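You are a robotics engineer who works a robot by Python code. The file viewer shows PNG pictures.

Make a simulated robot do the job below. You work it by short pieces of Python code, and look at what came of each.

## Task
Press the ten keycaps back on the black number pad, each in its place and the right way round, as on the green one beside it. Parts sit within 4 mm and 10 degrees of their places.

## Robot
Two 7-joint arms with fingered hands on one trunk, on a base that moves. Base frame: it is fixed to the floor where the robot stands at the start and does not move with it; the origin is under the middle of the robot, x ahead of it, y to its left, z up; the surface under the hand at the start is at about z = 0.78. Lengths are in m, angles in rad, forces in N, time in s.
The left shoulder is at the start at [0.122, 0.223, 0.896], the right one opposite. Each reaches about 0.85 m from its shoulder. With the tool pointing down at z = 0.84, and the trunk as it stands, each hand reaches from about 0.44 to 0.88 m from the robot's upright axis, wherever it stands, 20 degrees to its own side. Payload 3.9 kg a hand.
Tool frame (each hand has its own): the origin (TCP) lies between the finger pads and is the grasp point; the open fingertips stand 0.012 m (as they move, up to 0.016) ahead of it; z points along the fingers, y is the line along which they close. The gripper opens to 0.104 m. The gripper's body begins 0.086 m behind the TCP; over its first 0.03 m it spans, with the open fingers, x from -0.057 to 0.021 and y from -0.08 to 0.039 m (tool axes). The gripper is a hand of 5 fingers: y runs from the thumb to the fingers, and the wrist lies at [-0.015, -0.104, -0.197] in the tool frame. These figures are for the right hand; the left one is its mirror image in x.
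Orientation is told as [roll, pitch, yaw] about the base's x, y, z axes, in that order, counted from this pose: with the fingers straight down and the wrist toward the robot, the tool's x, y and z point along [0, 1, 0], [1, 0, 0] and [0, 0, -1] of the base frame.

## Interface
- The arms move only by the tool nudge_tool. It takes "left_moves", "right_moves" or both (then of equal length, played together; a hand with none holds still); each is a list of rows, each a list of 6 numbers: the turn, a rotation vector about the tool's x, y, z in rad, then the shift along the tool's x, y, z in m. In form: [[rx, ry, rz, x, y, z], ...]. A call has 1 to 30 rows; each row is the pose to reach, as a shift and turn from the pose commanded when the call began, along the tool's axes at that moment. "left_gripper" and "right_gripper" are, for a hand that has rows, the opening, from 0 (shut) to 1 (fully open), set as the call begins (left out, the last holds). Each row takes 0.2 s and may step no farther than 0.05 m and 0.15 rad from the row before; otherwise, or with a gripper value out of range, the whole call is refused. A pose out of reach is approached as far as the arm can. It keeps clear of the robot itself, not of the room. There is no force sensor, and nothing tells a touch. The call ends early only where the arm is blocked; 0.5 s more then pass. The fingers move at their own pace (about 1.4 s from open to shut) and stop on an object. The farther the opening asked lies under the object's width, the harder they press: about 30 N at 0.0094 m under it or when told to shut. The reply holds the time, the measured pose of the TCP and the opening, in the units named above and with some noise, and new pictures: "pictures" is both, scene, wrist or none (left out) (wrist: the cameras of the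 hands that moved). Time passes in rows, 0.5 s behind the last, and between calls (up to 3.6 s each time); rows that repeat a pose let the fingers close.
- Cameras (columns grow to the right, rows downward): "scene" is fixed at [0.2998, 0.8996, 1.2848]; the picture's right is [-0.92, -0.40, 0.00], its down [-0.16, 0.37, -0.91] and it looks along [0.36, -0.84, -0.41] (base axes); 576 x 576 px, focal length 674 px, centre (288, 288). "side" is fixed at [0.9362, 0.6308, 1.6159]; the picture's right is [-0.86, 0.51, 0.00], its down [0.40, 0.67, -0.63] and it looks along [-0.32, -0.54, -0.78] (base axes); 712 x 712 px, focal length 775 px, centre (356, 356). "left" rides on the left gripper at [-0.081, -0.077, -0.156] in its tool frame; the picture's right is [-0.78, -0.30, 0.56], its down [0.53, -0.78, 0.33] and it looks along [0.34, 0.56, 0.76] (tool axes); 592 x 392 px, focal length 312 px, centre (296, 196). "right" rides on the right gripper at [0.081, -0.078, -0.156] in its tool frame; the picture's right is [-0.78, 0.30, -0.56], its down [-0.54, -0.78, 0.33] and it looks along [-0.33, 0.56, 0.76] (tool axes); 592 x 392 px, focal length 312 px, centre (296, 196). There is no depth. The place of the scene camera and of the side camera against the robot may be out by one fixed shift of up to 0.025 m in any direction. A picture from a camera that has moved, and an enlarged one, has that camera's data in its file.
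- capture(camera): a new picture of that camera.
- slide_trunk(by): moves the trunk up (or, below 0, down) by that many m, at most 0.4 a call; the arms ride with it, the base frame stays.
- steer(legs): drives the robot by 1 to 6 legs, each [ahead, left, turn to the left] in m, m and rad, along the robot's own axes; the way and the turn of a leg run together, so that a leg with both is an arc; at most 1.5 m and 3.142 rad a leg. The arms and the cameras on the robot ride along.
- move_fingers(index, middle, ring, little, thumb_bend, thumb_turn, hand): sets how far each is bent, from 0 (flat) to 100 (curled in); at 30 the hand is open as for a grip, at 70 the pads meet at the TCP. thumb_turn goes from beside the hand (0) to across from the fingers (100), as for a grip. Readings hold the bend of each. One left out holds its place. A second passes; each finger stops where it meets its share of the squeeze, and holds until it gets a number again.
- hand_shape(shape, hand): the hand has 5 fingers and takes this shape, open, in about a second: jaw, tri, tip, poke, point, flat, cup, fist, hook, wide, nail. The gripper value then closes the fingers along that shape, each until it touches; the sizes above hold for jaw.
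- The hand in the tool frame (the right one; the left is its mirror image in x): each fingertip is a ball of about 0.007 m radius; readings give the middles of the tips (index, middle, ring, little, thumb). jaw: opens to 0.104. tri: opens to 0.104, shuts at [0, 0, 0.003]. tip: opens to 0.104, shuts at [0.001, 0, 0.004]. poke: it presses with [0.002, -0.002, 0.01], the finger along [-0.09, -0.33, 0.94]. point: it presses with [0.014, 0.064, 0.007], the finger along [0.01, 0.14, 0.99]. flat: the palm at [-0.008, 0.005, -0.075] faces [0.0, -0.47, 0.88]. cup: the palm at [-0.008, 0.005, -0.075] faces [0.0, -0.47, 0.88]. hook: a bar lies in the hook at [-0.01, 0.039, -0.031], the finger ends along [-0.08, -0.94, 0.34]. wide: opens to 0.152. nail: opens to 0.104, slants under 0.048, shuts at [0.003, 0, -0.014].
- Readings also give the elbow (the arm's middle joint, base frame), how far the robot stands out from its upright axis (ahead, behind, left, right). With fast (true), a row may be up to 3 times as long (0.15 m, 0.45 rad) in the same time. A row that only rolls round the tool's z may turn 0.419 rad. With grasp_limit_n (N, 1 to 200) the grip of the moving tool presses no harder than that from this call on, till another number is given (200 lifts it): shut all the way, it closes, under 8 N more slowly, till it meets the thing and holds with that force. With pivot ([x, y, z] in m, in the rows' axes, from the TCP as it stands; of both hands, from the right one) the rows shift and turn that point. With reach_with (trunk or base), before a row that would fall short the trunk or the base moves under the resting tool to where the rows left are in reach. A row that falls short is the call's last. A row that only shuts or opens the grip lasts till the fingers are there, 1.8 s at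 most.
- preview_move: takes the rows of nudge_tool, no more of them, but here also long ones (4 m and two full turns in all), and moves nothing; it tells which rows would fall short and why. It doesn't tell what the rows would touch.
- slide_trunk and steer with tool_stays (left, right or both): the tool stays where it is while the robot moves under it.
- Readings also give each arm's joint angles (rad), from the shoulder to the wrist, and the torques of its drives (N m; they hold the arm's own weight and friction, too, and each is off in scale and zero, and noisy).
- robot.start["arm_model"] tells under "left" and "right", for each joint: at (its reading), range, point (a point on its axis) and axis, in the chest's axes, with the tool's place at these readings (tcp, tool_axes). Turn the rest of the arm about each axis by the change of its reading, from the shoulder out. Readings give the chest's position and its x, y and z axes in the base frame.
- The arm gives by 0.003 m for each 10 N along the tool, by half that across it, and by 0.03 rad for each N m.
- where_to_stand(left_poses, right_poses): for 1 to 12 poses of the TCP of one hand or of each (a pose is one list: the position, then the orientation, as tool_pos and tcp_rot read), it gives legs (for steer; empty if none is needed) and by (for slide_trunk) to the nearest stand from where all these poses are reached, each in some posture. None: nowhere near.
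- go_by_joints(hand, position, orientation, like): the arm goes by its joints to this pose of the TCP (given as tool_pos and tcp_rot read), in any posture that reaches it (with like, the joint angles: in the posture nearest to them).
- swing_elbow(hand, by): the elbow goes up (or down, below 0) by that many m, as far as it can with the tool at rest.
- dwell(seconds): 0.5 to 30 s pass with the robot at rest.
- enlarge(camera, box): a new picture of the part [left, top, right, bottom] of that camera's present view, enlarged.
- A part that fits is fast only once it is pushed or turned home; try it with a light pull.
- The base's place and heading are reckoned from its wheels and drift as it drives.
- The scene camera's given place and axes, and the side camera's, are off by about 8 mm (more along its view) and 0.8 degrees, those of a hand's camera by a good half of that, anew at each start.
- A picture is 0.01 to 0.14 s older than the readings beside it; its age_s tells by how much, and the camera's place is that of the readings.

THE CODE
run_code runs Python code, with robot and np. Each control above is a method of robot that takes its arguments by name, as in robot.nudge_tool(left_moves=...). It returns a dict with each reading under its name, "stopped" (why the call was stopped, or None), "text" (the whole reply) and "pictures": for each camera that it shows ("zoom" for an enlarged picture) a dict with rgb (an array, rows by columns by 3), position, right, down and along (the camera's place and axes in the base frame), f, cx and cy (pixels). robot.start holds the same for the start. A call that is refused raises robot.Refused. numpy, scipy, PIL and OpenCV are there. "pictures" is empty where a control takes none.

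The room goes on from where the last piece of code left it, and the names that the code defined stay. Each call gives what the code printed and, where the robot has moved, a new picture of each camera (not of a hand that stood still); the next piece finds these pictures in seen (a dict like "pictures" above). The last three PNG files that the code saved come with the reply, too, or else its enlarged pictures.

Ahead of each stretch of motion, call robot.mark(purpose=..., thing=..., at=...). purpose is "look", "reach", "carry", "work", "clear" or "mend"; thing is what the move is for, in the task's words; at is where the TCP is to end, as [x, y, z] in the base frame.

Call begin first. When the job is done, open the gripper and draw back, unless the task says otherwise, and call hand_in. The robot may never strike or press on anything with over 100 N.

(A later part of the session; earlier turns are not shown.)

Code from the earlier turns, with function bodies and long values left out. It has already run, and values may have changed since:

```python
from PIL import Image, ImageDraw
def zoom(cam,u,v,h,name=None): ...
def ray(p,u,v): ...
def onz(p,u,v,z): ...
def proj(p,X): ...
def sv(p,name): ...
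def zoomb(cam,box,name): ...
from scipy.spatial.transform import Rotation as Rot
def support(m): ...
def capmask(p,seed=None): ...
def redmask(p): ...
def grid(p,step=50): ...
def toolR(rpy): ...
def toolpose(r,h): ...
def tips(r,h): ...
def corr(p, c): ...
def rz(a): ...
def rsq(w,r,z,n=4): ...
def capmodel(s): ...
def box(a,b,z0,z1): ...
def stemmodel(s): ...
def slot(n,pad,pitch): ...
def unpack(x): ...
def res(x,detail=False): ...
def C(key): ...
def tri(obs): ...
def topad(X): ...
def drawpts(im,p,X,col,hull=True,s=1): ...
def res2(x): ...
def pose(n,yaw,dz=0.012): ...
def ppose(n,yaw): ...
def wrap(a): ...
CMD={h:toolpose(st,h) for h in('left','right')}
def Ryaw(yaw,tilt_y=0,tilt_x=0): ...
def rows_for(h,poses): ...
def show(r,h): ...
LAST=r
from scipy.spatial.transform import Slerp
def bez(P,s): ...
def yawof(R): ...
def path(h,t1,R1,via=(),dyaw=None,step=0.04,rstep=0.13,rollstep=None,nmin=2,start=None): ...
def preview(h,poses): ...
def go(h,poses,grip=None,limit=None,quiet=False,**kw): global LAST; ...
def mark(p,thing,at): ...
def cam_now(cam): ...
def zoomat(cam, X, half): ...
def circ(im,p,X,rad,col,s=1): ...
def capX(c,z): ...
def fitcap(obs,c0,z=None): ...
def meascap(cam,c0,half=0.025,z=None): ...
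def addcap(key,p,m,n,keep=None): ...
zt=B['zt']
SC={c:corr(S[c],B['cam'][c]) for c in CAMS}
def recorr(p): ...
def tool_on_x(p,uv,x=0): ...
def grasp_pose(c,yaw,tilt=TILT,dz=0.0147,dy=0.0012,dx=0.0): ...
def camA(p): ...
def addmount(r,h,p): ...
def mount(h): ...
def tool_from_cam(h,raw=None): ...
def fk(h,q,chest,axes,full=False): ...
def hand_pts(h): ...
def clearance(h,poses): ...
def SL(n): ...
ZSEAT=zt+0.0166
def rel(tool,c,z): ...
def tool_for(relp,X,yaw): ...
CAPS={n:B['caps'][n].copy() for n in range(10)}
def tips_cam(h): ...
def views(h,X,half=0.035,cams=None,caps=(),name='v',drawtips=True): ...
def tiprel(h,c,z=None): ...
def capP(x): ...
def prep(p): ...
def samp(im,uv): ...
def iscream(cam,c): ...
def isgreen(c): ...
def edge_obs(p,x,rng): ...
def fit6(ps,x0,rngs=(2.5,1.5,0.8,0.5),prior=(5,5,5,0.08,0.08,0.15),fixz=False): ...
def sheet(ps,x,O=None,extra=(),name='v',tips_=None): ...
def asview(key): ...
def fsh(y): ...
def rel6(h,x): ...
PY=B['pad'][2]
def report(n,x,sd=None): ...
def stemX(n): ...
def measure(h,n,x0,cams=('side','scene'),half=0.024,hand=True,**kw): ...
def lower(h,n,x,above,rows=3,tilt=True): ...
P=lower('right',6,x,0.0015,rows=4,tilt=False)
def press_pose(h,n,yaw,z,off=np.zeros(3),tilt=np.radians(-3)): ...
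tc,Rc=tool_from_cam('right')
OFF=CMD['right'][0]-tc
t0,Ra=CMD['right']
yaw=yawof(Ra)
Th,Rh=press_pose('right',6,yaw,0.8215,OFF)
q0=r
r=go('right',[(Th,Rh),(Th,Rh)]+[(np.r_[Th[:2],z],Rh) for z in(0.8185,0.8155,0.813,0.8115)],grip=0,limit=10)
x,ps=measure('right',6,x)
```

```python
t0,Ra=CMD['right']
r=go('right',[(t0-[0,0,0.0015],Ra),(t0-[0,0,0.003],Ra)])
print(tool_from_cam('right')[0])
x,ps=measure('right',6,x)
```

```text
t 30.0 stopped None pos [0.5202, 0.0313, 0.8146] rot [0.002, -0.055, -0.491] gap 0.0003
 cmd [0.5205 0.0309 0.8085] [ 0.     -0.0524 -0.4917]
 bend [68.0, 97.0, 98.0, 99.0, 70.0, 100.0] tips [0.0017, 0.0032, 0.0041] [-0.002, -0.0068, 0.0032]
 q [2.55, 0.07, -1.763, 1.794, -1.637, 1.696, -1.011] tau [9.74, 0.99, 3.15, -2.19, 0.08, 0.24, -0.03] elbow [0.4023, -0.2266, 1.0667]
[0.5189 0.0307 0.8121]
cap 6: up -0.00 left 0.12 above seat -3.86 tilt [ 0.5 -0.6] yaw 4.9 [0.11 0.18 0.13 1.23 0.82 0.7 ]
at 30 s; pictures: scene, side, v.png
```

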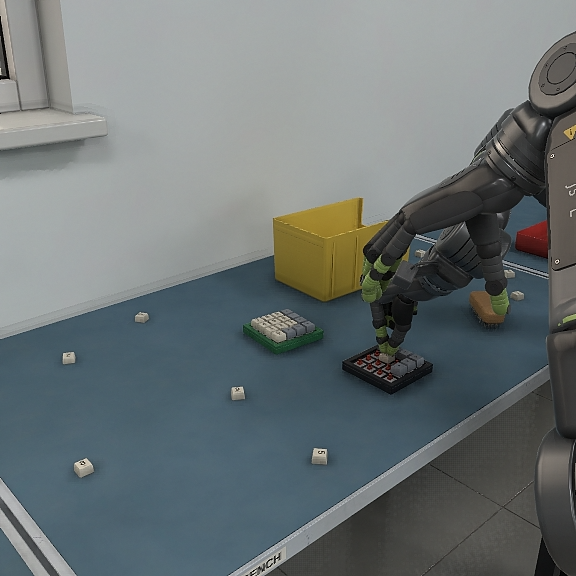

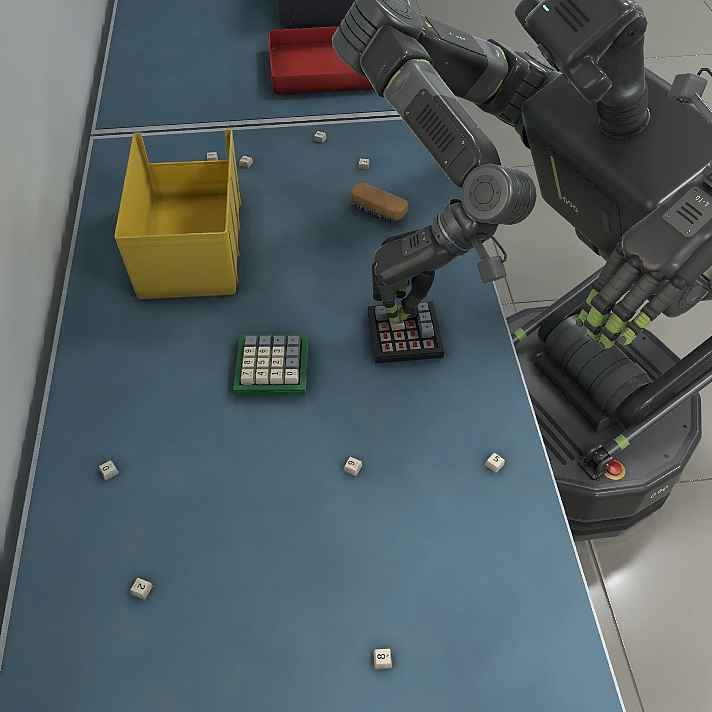

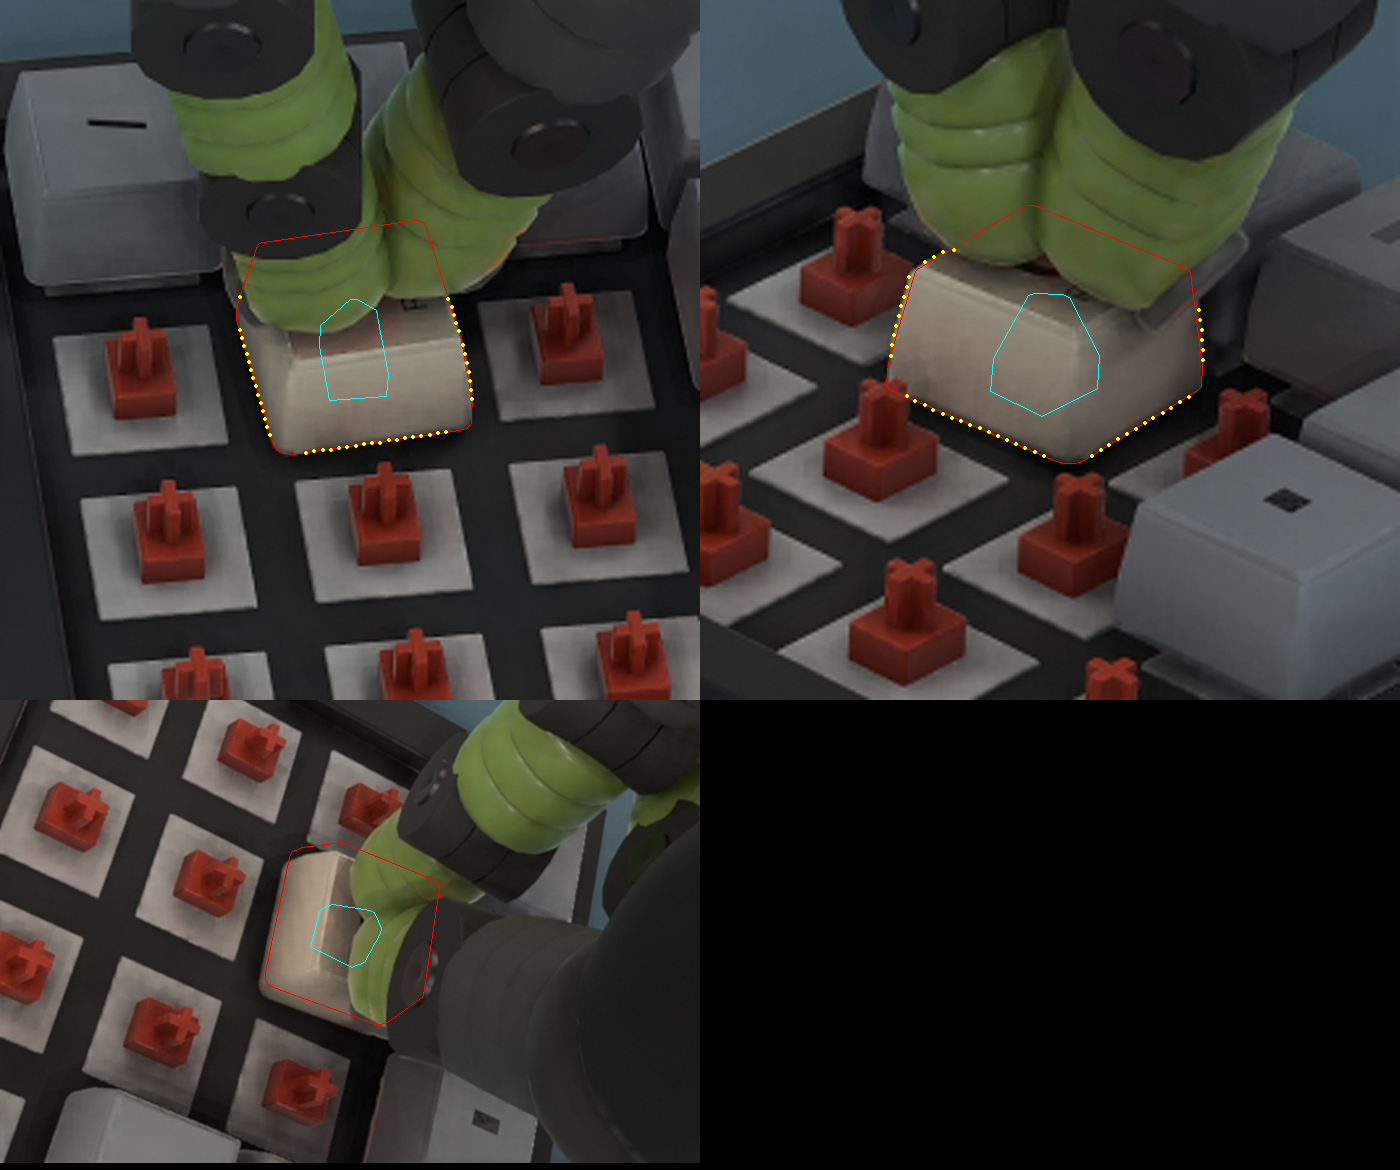

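```python
t0,Ra=CMD['right']
mark('clear','keycap 6',[*t0[:2],0.826])
r=go('right',[(np.r_[t0[:2],z],Ra) for z in(0.813,0.820,0.826)])
print(tool_from_cam('right')[0])
x,ps=measure('right',6,[*SL(6)[:2],ZSEAT,0,0,PY+0.04],rngs=(3,2,1.2,0.8,0.5))
```

```text
t 31.2 stopped None pos [0.5204, 0.0312, 0.8264] rot [-0.002, -0.053, -0.491] gap 0.0003
 cmd [0.5205 0.0309 0.826 ] [ 0.     -0.0524 -0.4917]
 bend [70.0, 95.0, 97.0, 98.0, 70.0, 100.0] tips [0.0017, 0.0032, 0.0041] [-0.002, -0.0048, 0.0032]
 q [2.569, 0.073, -1.744, 1.778, -1.614, 1.714, -1.038] tau [12.88, 1.81, 5.4, -3.28, -0.79, 0.31, 0.1] elbow [0.3944, -0.2278, 1.0746]
[0.519  0.0302 0.8276]
cap 6: up 0.07 left -0.11 above seat -0.66 tilt [-1.6 -1.4] yaw 5.0 [0.1  0.15 0.1  0.9  0.85 0.73]
at 31 s; pictures: scene, right, side, v.png
```

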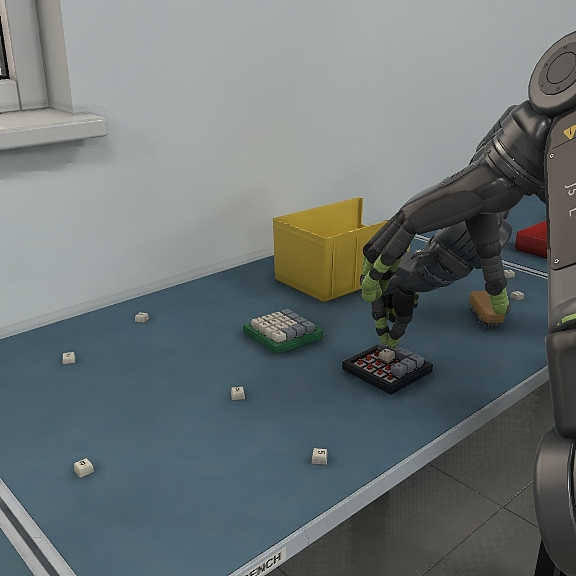

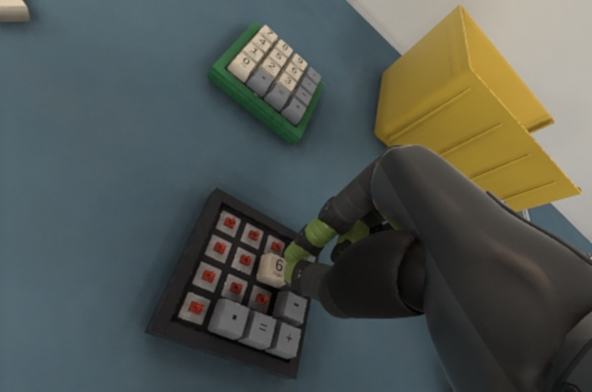

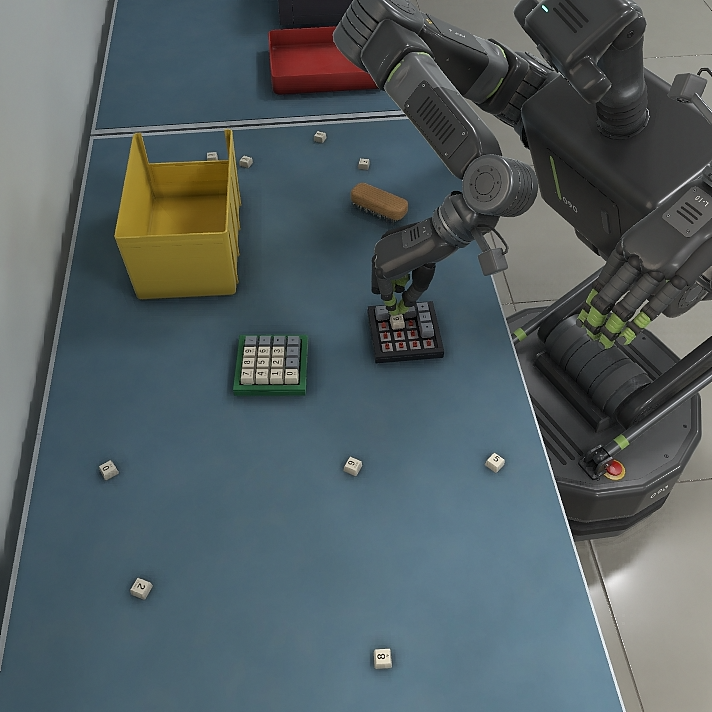

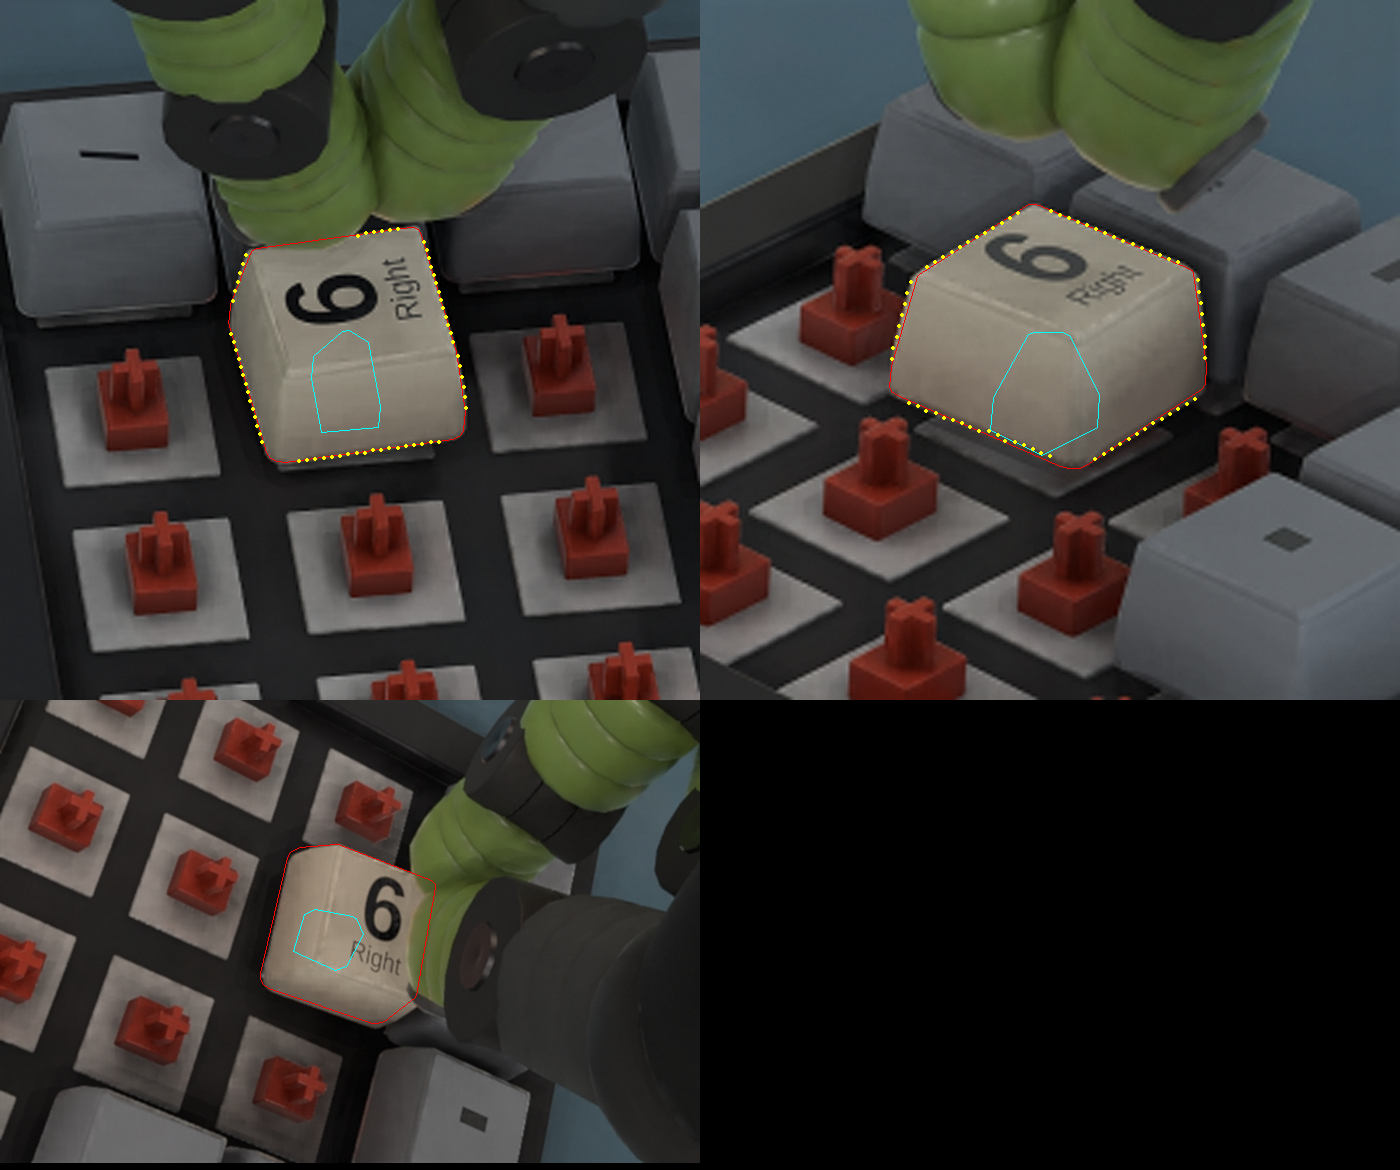

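```python
_isc=iscream
def isgrey(cam,c):
    s=c.sum(-1)+1; f=(c[...,0]-c[...,2])/s*3; return (f<-0.0)&(f>-0.3)&(s>150)
iscream=isgrey
for k in ('.','/','+'):
    x0_=[*SL(k)[:2],ZSEAT,0,0,PY]
    pp=[asview('side_black'),asview('scene_black')]
    xx,sd,O=fit6(pp,x0_,rngs=(1.2,0.8,0.5),prior=(0.1,0.1,3,0.01,0.01,0.02)); report(k,xx,sd)
iscream=_isc
# green pad
for nm,ob in {'g0':[('side',(290.5,374.5)),('scene',(281,332))]}.items(): X,e=tri([(SC[c_],uv) for c_,uv in ob]); print(X,e)
pg=[zoomat('side',[0.70,0.0,0.80],0.06),zoomat('scene',[0.70,0.0,0.80],0.06)]
M=Image.new('RGB',(1400,712)); M.paste(grid(pg[0]),(0,0)); M.paste(grid(pg[1]),(720,0)); M.save('a1.png')
Xs,e=tri([(ps[0],np.array([332,297])*712/700),(ps[1],np.array([335,258])*576/700)]); print('6 legend',topad(Xs),e)
```

```text
cap .: up -0.25 left 0.27 above seat -0.42 tilt [-0.1 -0.1] yaw -0.1 [0.1  0.14 0.12 0.56 0.51 0.67]
cap /: up -0.05 left 0.08 above seat -0.55 tilt [-1.2  1.8] yaw -0.6 [0.07 0.16 0.12 1.11 1.3  1.02]
cap +: up -0.19 left 0.11 above seat -0.49 tilt [ 0.1 -0.1] yaw 0.6 [0.11 0.16 0.11 0.52 0.66 0.83]
[0.6903 0.0392 0.8058] [[0.4, -2.0], [-1.3, 1.1]]
6 legend [11.3372 -9.4144 26.8327] [[-0.4, 1.7], [1.2, -1.1]]
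at 31 s; pictures: a1.png
```

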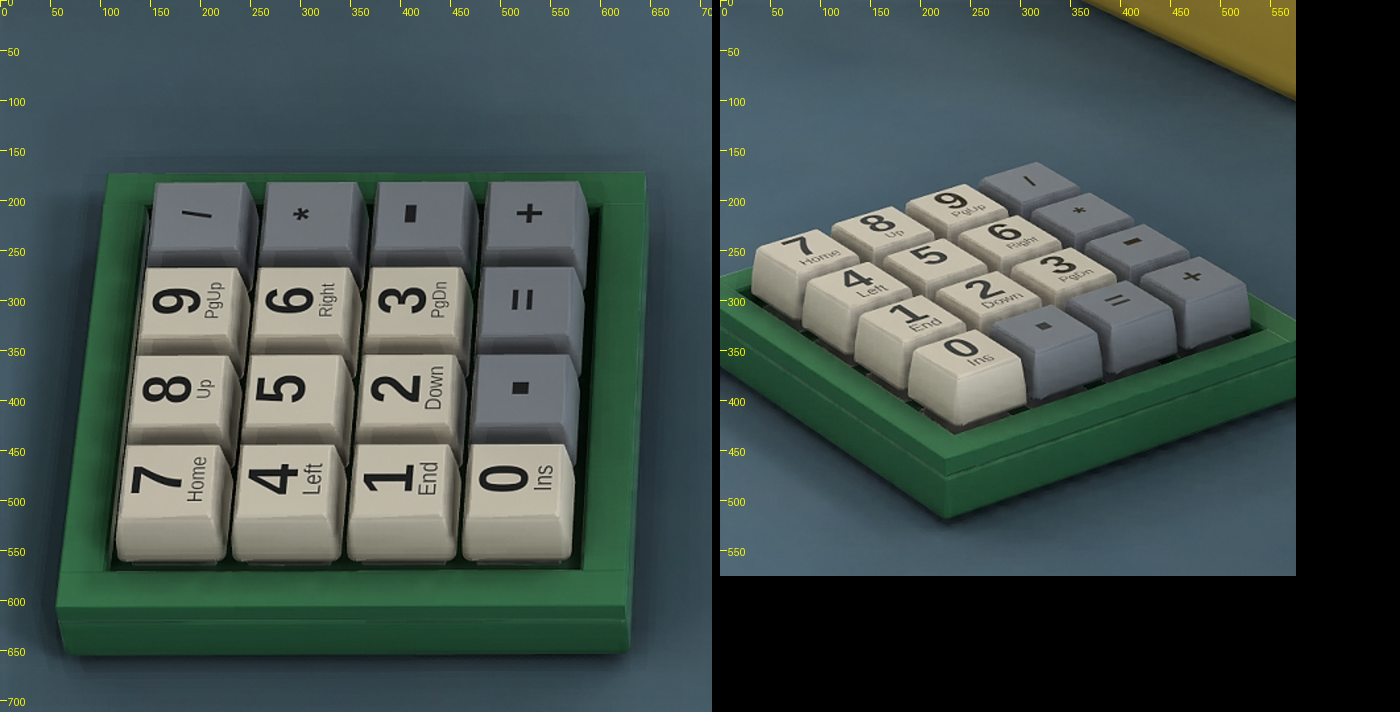

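```python
ZSEAT=zt+0.0161
x6=x.copy()
Rg=Ryaw(PY+np.radians(4),0,np.radians(0)); T=np.r_[SL(6)[:2]+(rz(PY)@[0.0012,-0.0006,0])[:2]+[0.0013,0.0006],0.8108]
t0,Ra=CMD['right']; sl=Slerp([0,1],Rot.from_matrix([Ra,Rg]))
mark('work','keycap 6',T)
r=go('right',[(np.r_[(t0[:2]+T[:2])/2,0.825],sl(0.5).as_matrix()),(np.r_[T[:2],0.822],Rg),(np.r_[T[:2],0.815],Rg),(T,Rg)],grip=0.22,quiet=True)
print(tiprel('right',[*SL(6)[:2],PY],ZSEAT))
r=go('right',[(T,Rg)],grip=0,limit=2)
print(tiprel('right',[*SL(6)[:2],PY],ZSEAT))
r=go('right',[(T+[0,0,0.001],Rg),(T+[0,0,0.0025],Rg)])
print(tiprel('right',[*SL(6)[:2],PY],ZSEAT))
x,ps=measure('right',6,x6,rngs=(3,2,1.2,0.8,0.5))
```

```text
[[ 20.0493   1.1226  12.3534]
 [-18.7077  -2.2607  12.6779]]
t 33.5 stopped None pos [0.5212, 0.0309, 0.8123] rot [-0.003, 0.003, -0.357] gap 0.018
 cmd [0.5221 0.0311 0.8108] [ 0.      0.     -0.3577]
 bend [66.0, 95.0, 97.0, 98.0, 62.0, 100.0] tips [0.001, 0.0118, 0.0025] [0.0004, -0.0164, 0.0014]
 q [2.524, 0.131, -1.737, 1.82, -1.656, 1.63, -1.15] tau [13.51, 1.95, 5.61, -3.12, -0.83, 0.2, 0.12] elbow [0.4042, -0.247, 1.0624]
[[ 12.8558   1.3982  12.9808]
 [-15.2299  -1.1998  14.1017]]
t 34.4 stopped None pos [0.5215, 0.0308, 0.8133] rot [-0.003, 0.003, -0.357] gap 0.0169
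 cmd [0.5221 0.0311 0.8133] [ 0.      0.     -0.3577]
 bend [67.0, 95.0, 97.0, 98.0, 63.0, 100.0] tips [0.0007, 0.011, 0.003] [-0.0004, -0.0151, 0.002]
 q [2.525, 0.133, -1.735, 1.819, -1.655, 1.632, -1.155] tau [13.4, 2.12, 5.56, -3.22, -0.81, 0.22, 0.05] elbow [0.4048, -0.2445, 1.0646]
[[ 12.8584   0.5892  15.4107]
 [-13.0978  -2.3412  16.4651]]
cap 6: up 0.12 left -0.06 above seat -0.21 tilt [-1.2 -1.5] yaw 5.3 [0.13 0.16 0.13 1.04 1.05 0.91]
at 34 s; pictures: scene, right, side, v.png
```

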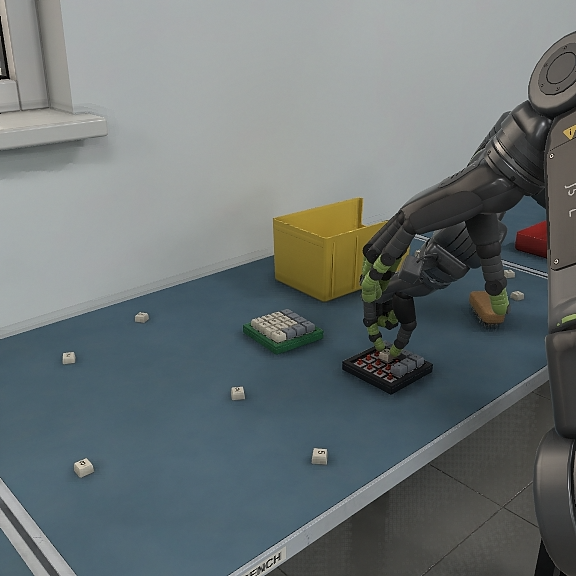

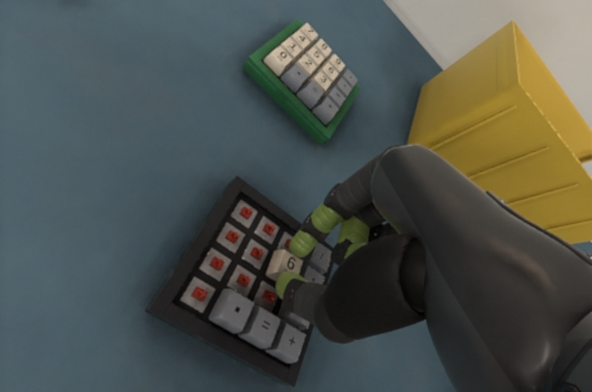

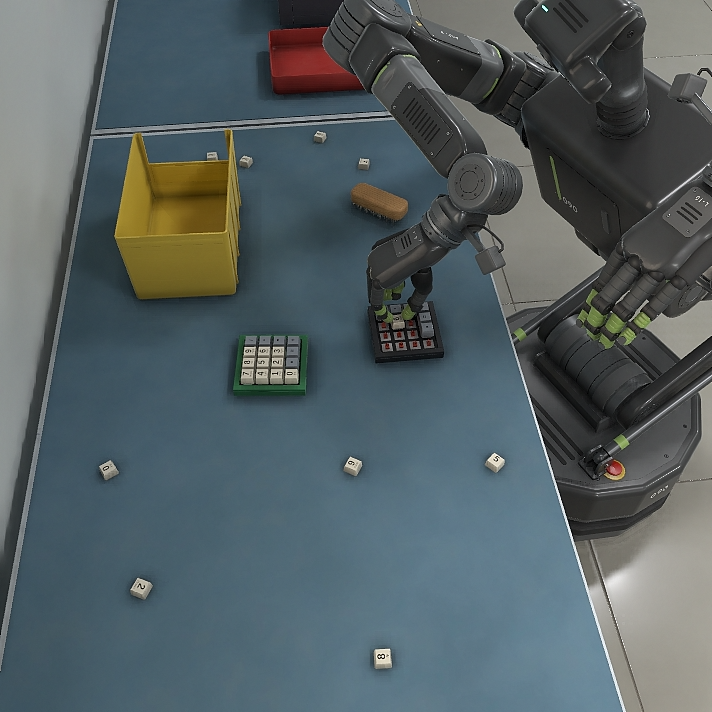

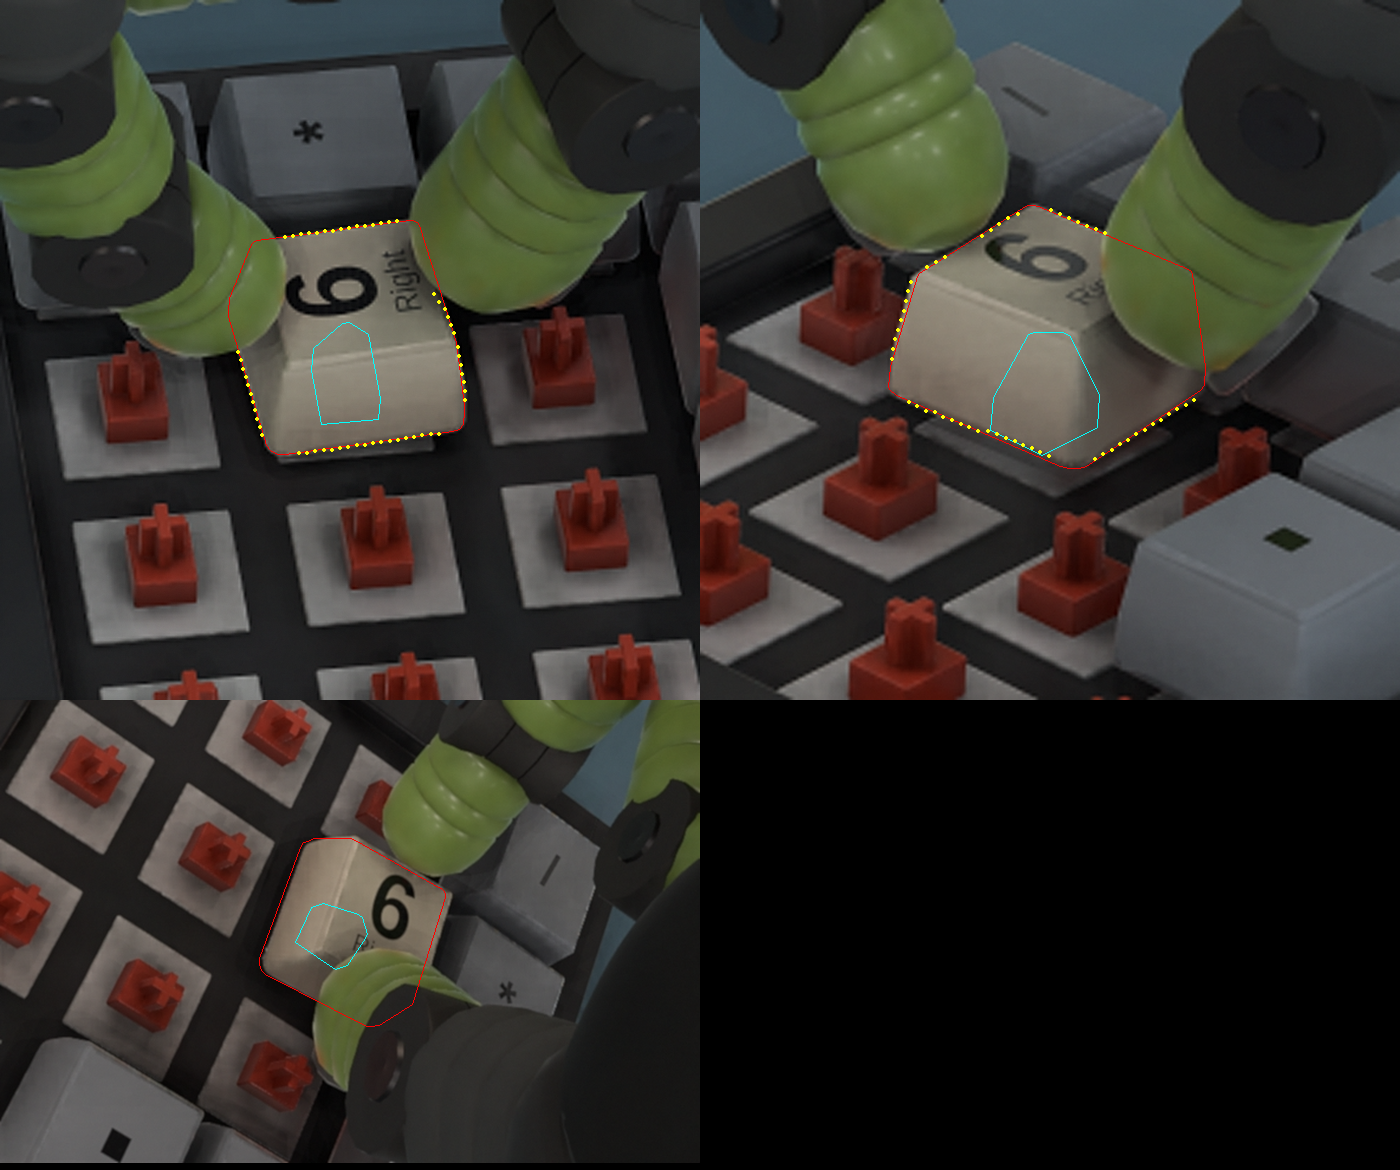

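```python
t0,Rg=CMD['right']
T=t0+rz(PY)@[-0.0003,0.0005,-0.0048]
r=go('right',[(t0+(T-t0)*0.3,Rg),(T,Rg)],grip=0.19,quiet=True)
print(tiprel('right',[*SL(6)[:2],PY],ZSEAT))
r=go('right',[(T,Rg)],grip=0,limit=4)
print(tiprel('right',[*SL(6)[:2],PY],ZSEAT))
x,ps=measure('right',6,x6,rngs=(3,2,1.2,0.8,0.5)); Image.open('v.png').save('a1.png')
r=go('right',[(T+[0,0,0.001],Rg),(T+[0,0,0.0028],Rg)])
print(tiprel('right',[*SL(6)[:2],PY],ZSEAT))
x,ps=measure('right',6,x,rngs=(3,2,1.2,0.8,0.5))
```

```text
[[ 18.0652   0.2385   8.321 ]
 [-17.5197  -2.5979  10.3818]]
t 36.4 stopped None pos [0.5211, 0.0314, 0.8094] rot [-0.003, 0.003, -0.357] gap 0.0169
 cmd [0.522  0.0317 0.8085] [ 0.      0.     -0.3577]
 bend [66.0, 97.0, 99.0, 100.0, 63.0, 100.0] tips [0.001, 0.0124, 0.0039] [0.0, -0.0155, 0.0018]
 q [2.519, 0.129, -1.74, 1.824, -1.662, 1.628, -1.145] tau [13.23, 1.57, 5.37, -3.01, -0.73, 0.17, 0.05] elbow [0.4052, -0.2464, 1.061]
[[ 13.1427   0.702    8.6055]
 [-14.6111  -2.2741  10.7704]]
cap 6: up 0.21 left 0.07 above seat -0.07 tilt [-2.1 -1.6] yaw 6.0 [0.21 0.17 0.15 0.98 1.4  1.4 ]
t 37.4 stopped None pos [0.521, 0.0311, 0.8113] rot [-0.003, 0.003, -0.357] gap 0.0119
 cmd [0.522  0.0317 0.8113] [ 0.      0.     -0.3577]
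 bend [66.0, 98.0, 100.0, 100.0, 65.0, 100.0] tips [0.001, 0.0124, 0.0039] [0.0, -0.0148, 0.003]
 q [2.522, 0.129, -1.737, 1.82, -1.658, 1.63, -1.148] tau [14.15, 1.54, 6.15, -3.04, -0.94, 0.12, 0.15] elbow [0.4053, -0.2455, 1.0637]
[[ 13.1788   2.1491  10.581 ]
 [-13.884   -0.7406  11.5324]]
cap 6: up 0.19 left -0.02 above seat -0.07 tilt [-2.1 -1.5] yaw 5.9 [0.2  0.17 0.16 0.96 1.39 1.38]
at 37 s; pictures: scene, right, side, a1.png, v.png
```

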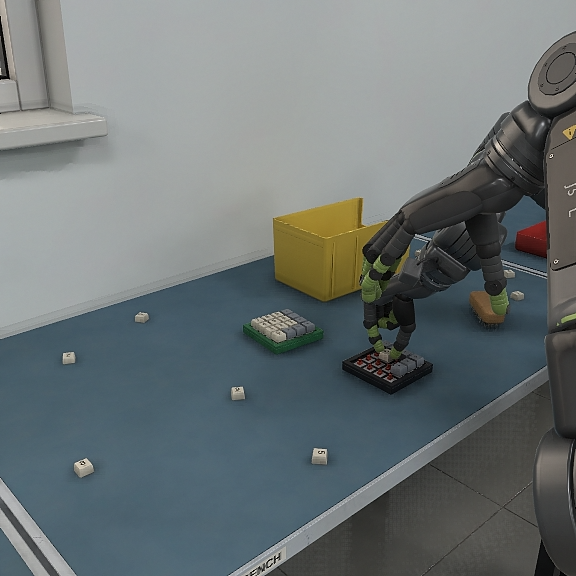

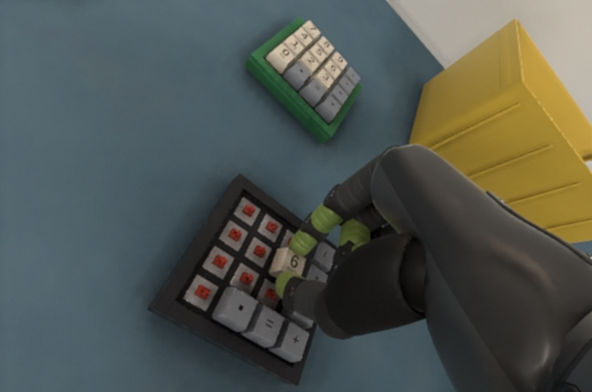

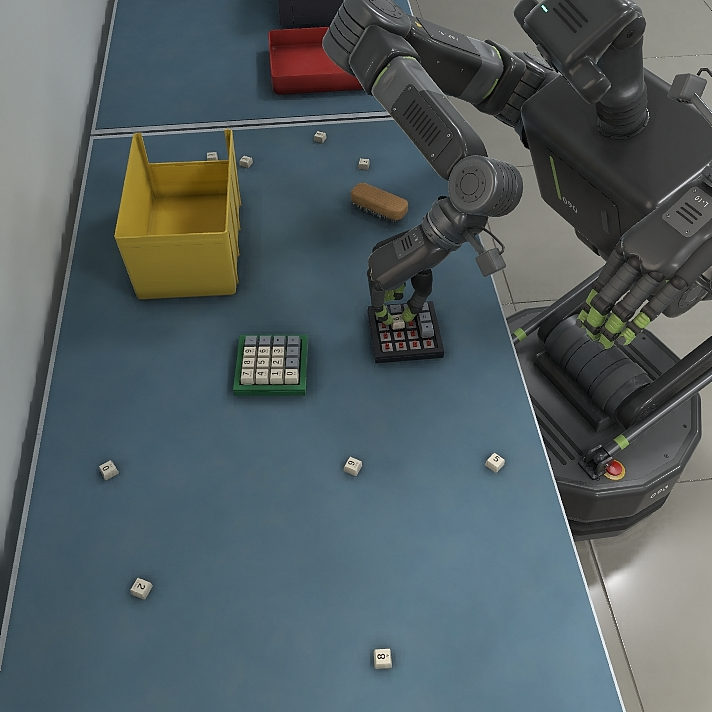

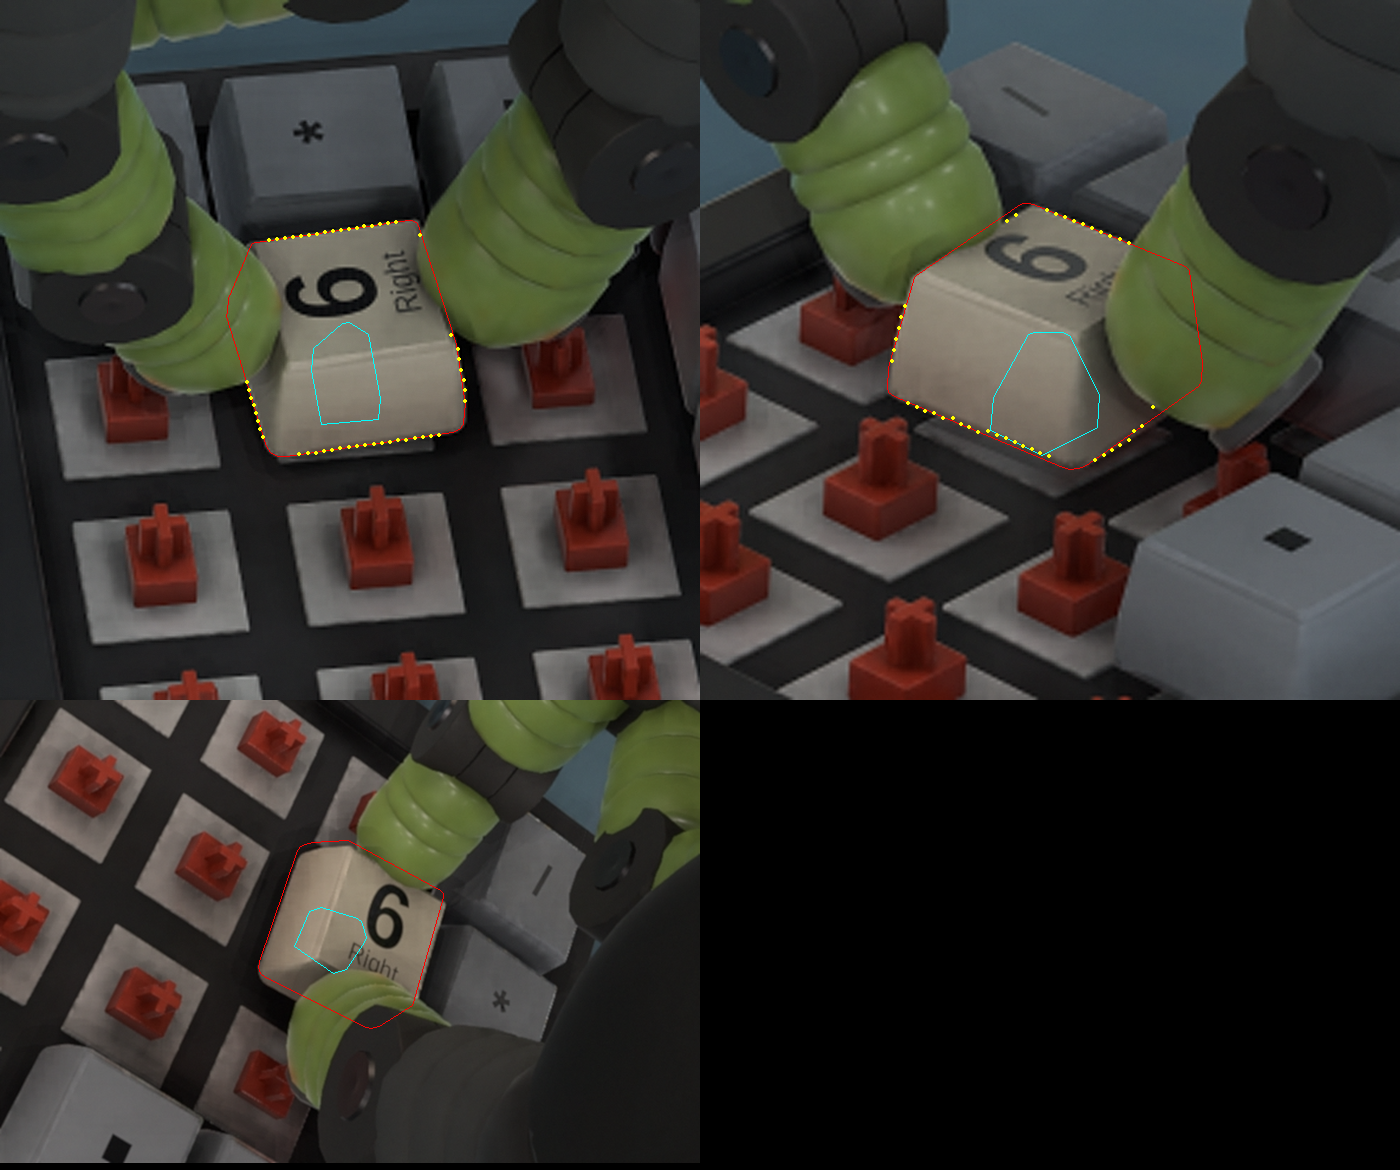

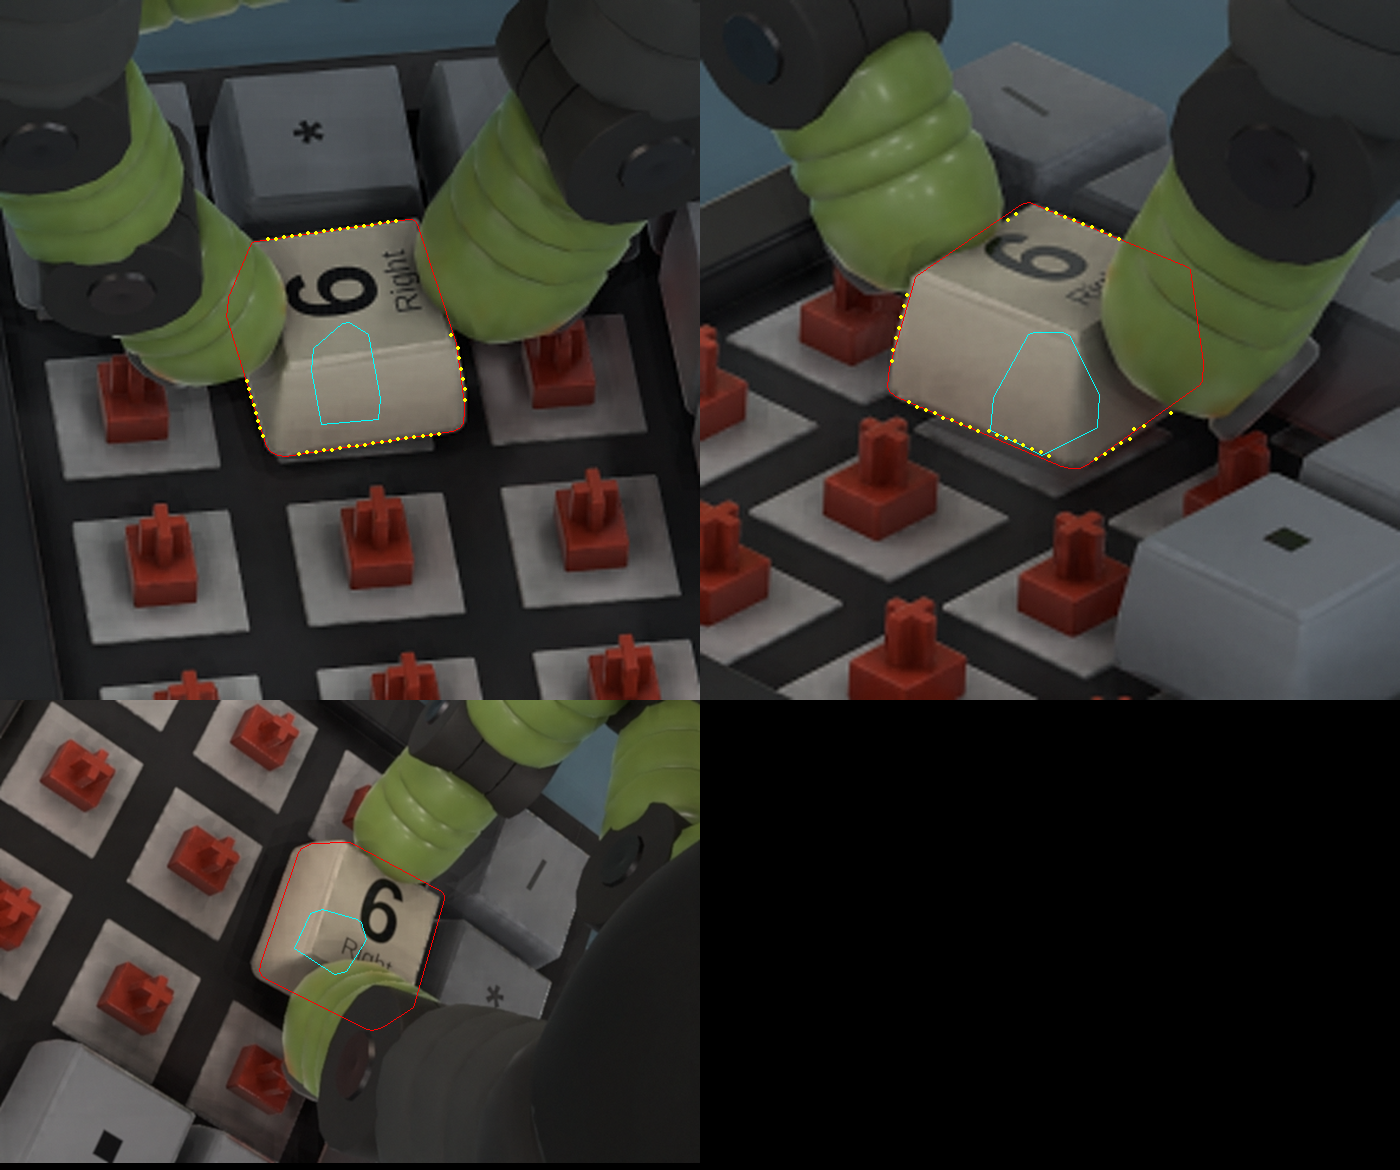

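```python
AOFF={'right':np.array([0.0011,0.0007,-0.0006]),'left':np.zeros(3)}
def tool_est(h):
    t1,R1=toolpose(LAST,h); t2,R2=tool_from_cam(h); t3=CMD[h][0]-AOFF[h]
    return (t1+t2+t3)/3,Rot.from_matrix([R1,R2]).mean().as_matrix(),np.array([t1,t2,t3])
def cap_vs_hand(h,c0,show_=True):
    # cap on the table seen by the hand camera; gives the cap relative to the TCP
    t,R,all_=tool_est(h); t2,R2=tool_from_cam(h)
    p=zoomat(h,[c0[0],c0[1],zt+0.006],0.024); q=dict(p); q['position']=p['position']+[0,0,t[2]-t2[2]]
    x,sd,O=fit6([q],[c0[0],c0[1],zt,0,0,c0[2]],rngs=(3,2,1,0.6),prior=(8,8,0.02,0.001,0.001,0.2))
    tq=np.r_[t2[:2],t[2]]
    tp=tq+np.array(LAST[h+'_fingertips'])[[0,4]]@R2.T
    d=(tq-x[:3])@rz(yawof(R2))*1000; dy=wrap((x[5]-yawof(R2))*4)/4
    print('TCP from cap (along, left, up) mm',d.round(2),'cap yaw - tool yaw',round(np.degrees(dy),1),'z ests',((all_[:,2]-zt)*1000).round(1),'cap',x[[0,1,5]],len(O[0][1]))
    if show_:
        ps=[zoomat(cam,[c0[0],c0[1],zt+0.009],0.028) for cam in('side','scene')]
        sheet(ps+[q],x,[(None,[]),(None,[]),O[0]],tips_=tp)
    return d/1000,dy,x
def grasp_cmd(h,c,k=0,tilt=0.0,dz=0.0134,dy=0.0012,dx=-0.0006):
    yaw=c[2]+k*np.pi/2; sx=1 if h=='right' else -1
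    T,R=grasp_pose(c,yaw,tilt=tilt,dz=dz,dy=dy,dx=sx*dx); return T+AOFF[h],R
mark('clear','keycap 6',CMD['right'][0]+[0,0,0.02])
r=go('right',[CMD['right']],grip=0.24,quiet=True)
c=CAPS[3]; T,Rg=grasp_cmd('right',c); t0=CMD['right'][0]
P=path('right',T,Rg,via=[t0+[0,0,0.11],[0.44,-0.10,0.88],[0.42,-0.50,0.88],T+[0,0,0.11]],step=0.045)
print(len(P),clearance('right',P)); print(np.array([p[0] for p in P])); print(preview('right',P))
```

```text
19 {'bin': np.float64(0.034), 'brush': np.float64(0.049)}
[[ 0.522   0.0316  0.8159]
 [ 0.521   0.0298  0.8297]
 [ 0.5164  0.0202  0.85  ]
 [ 0.5069 -0.0049  0.8677]
 [ 0.4958 -0.0433  0.8782]
 [ 0.4867 -0.0861  0.8832]
 [ 0.4801 -0.1296  0.8854]
 [ 0.4761 -0.1734  0.8862]
 [ 0.4747 -0.2174  0.8861]
 [ 0.4761 -0.2614  0.8853]
 [ 0.4808 -0.3051  0.8839]
 [ 0.4895 -0.3482  0.8816]
 [ 0.5036 -0.3897  0.8777]
 [ 0.5252 -0.4271  0.8702]
 [ 0.5536 -0.4526  0.8549]
 [ 0.5752 -0.46    0.8325]
 [ 0.5841 -0.4602  0.8112]
 [ 0.586  -0.4599  0.7974]
 [ 0.5861 -0.4598  0.7928]]
every row is in reach
right fingertips at the last pose, as now bent (base frame): [[0.603, -0.468, 0.789], [0.579, -0.467, 0.842], [0.569, -0.48, 0.849], [0.563, -0.49, 0.855], [0.566, -0.452, 0.79]]
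at 39 s; pictures: scene, right, side
```

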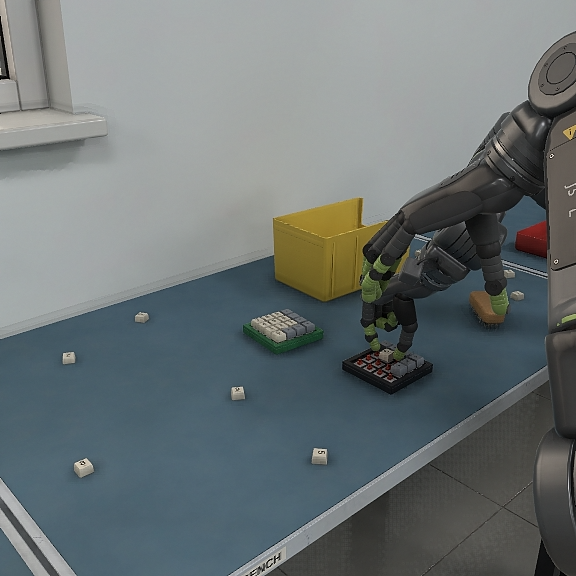

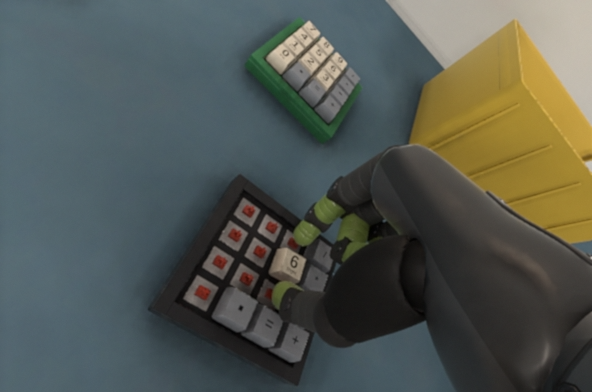

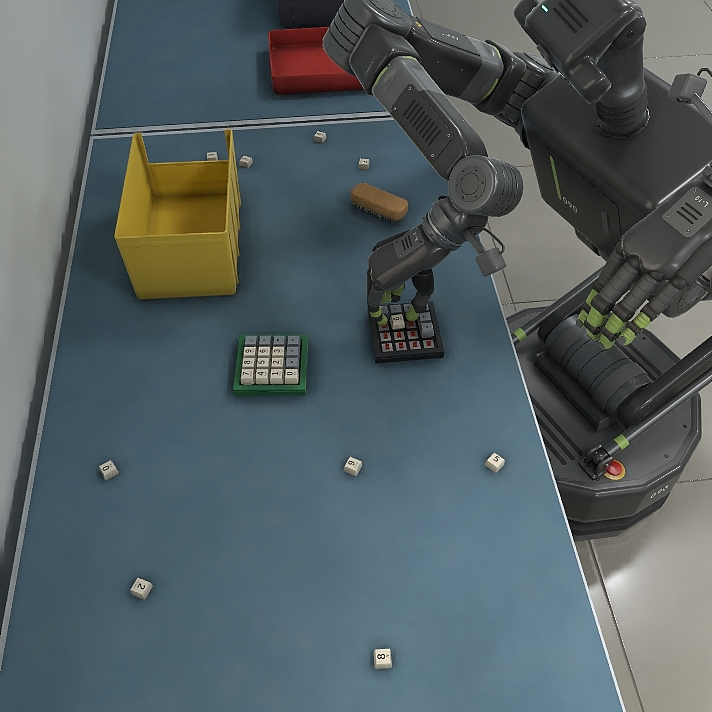

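```python
HOV=0.011
P=path('right',T+[0,0,HOV],Rg,via=[t0+[0,0,0.11],[0.44,-0.10,0.88],[0.41,-0.51,0.88],T+[0,0,0.11]],step=0.045)
print(len(P),clearance('right',P))
mark('reach','keycap 3',T)
r=go('right',P,grip=0.28)
d,dy,xc=cap_vs_hand('right',c)
```

```text
19 {'bin': np.float64(0.038), 'brush': np.float64(0.049)}
t 44.0 stopped None pos [0.585, -0.4604, 0.8067] rot [-0.002, 0.002, -0.407] gap 0.0277
 cmd [ 0.5861 -0.4598  0.8038] [ 0.      0.     -0.4116]
 bend [58.0, 93.0, 95.0, 96.0, 59.0, 100.0] tips [0.0002, 0.022, 0.0037] [-0.0006, -0.0227, 0.0033]
 q [2.377, 1.346, -1.707, 1.773, -1.909, 1.367, -2.304] tau [9.94, -5.93, 7.21, -0.83, -0.63, -0.53, 0.09] elbow [0.2067, -0.5372, 0.9319]
TCP from cap (along, left, up) mm [ 0.04 -1.61 25.03] cap yaw - tool yaw -0.2 z ests [26.7 24.  24.4] cap [ 0.5851 -0.4591 -0.4111] 77
at 44 s; pictures: scene, right, side, v.png
```

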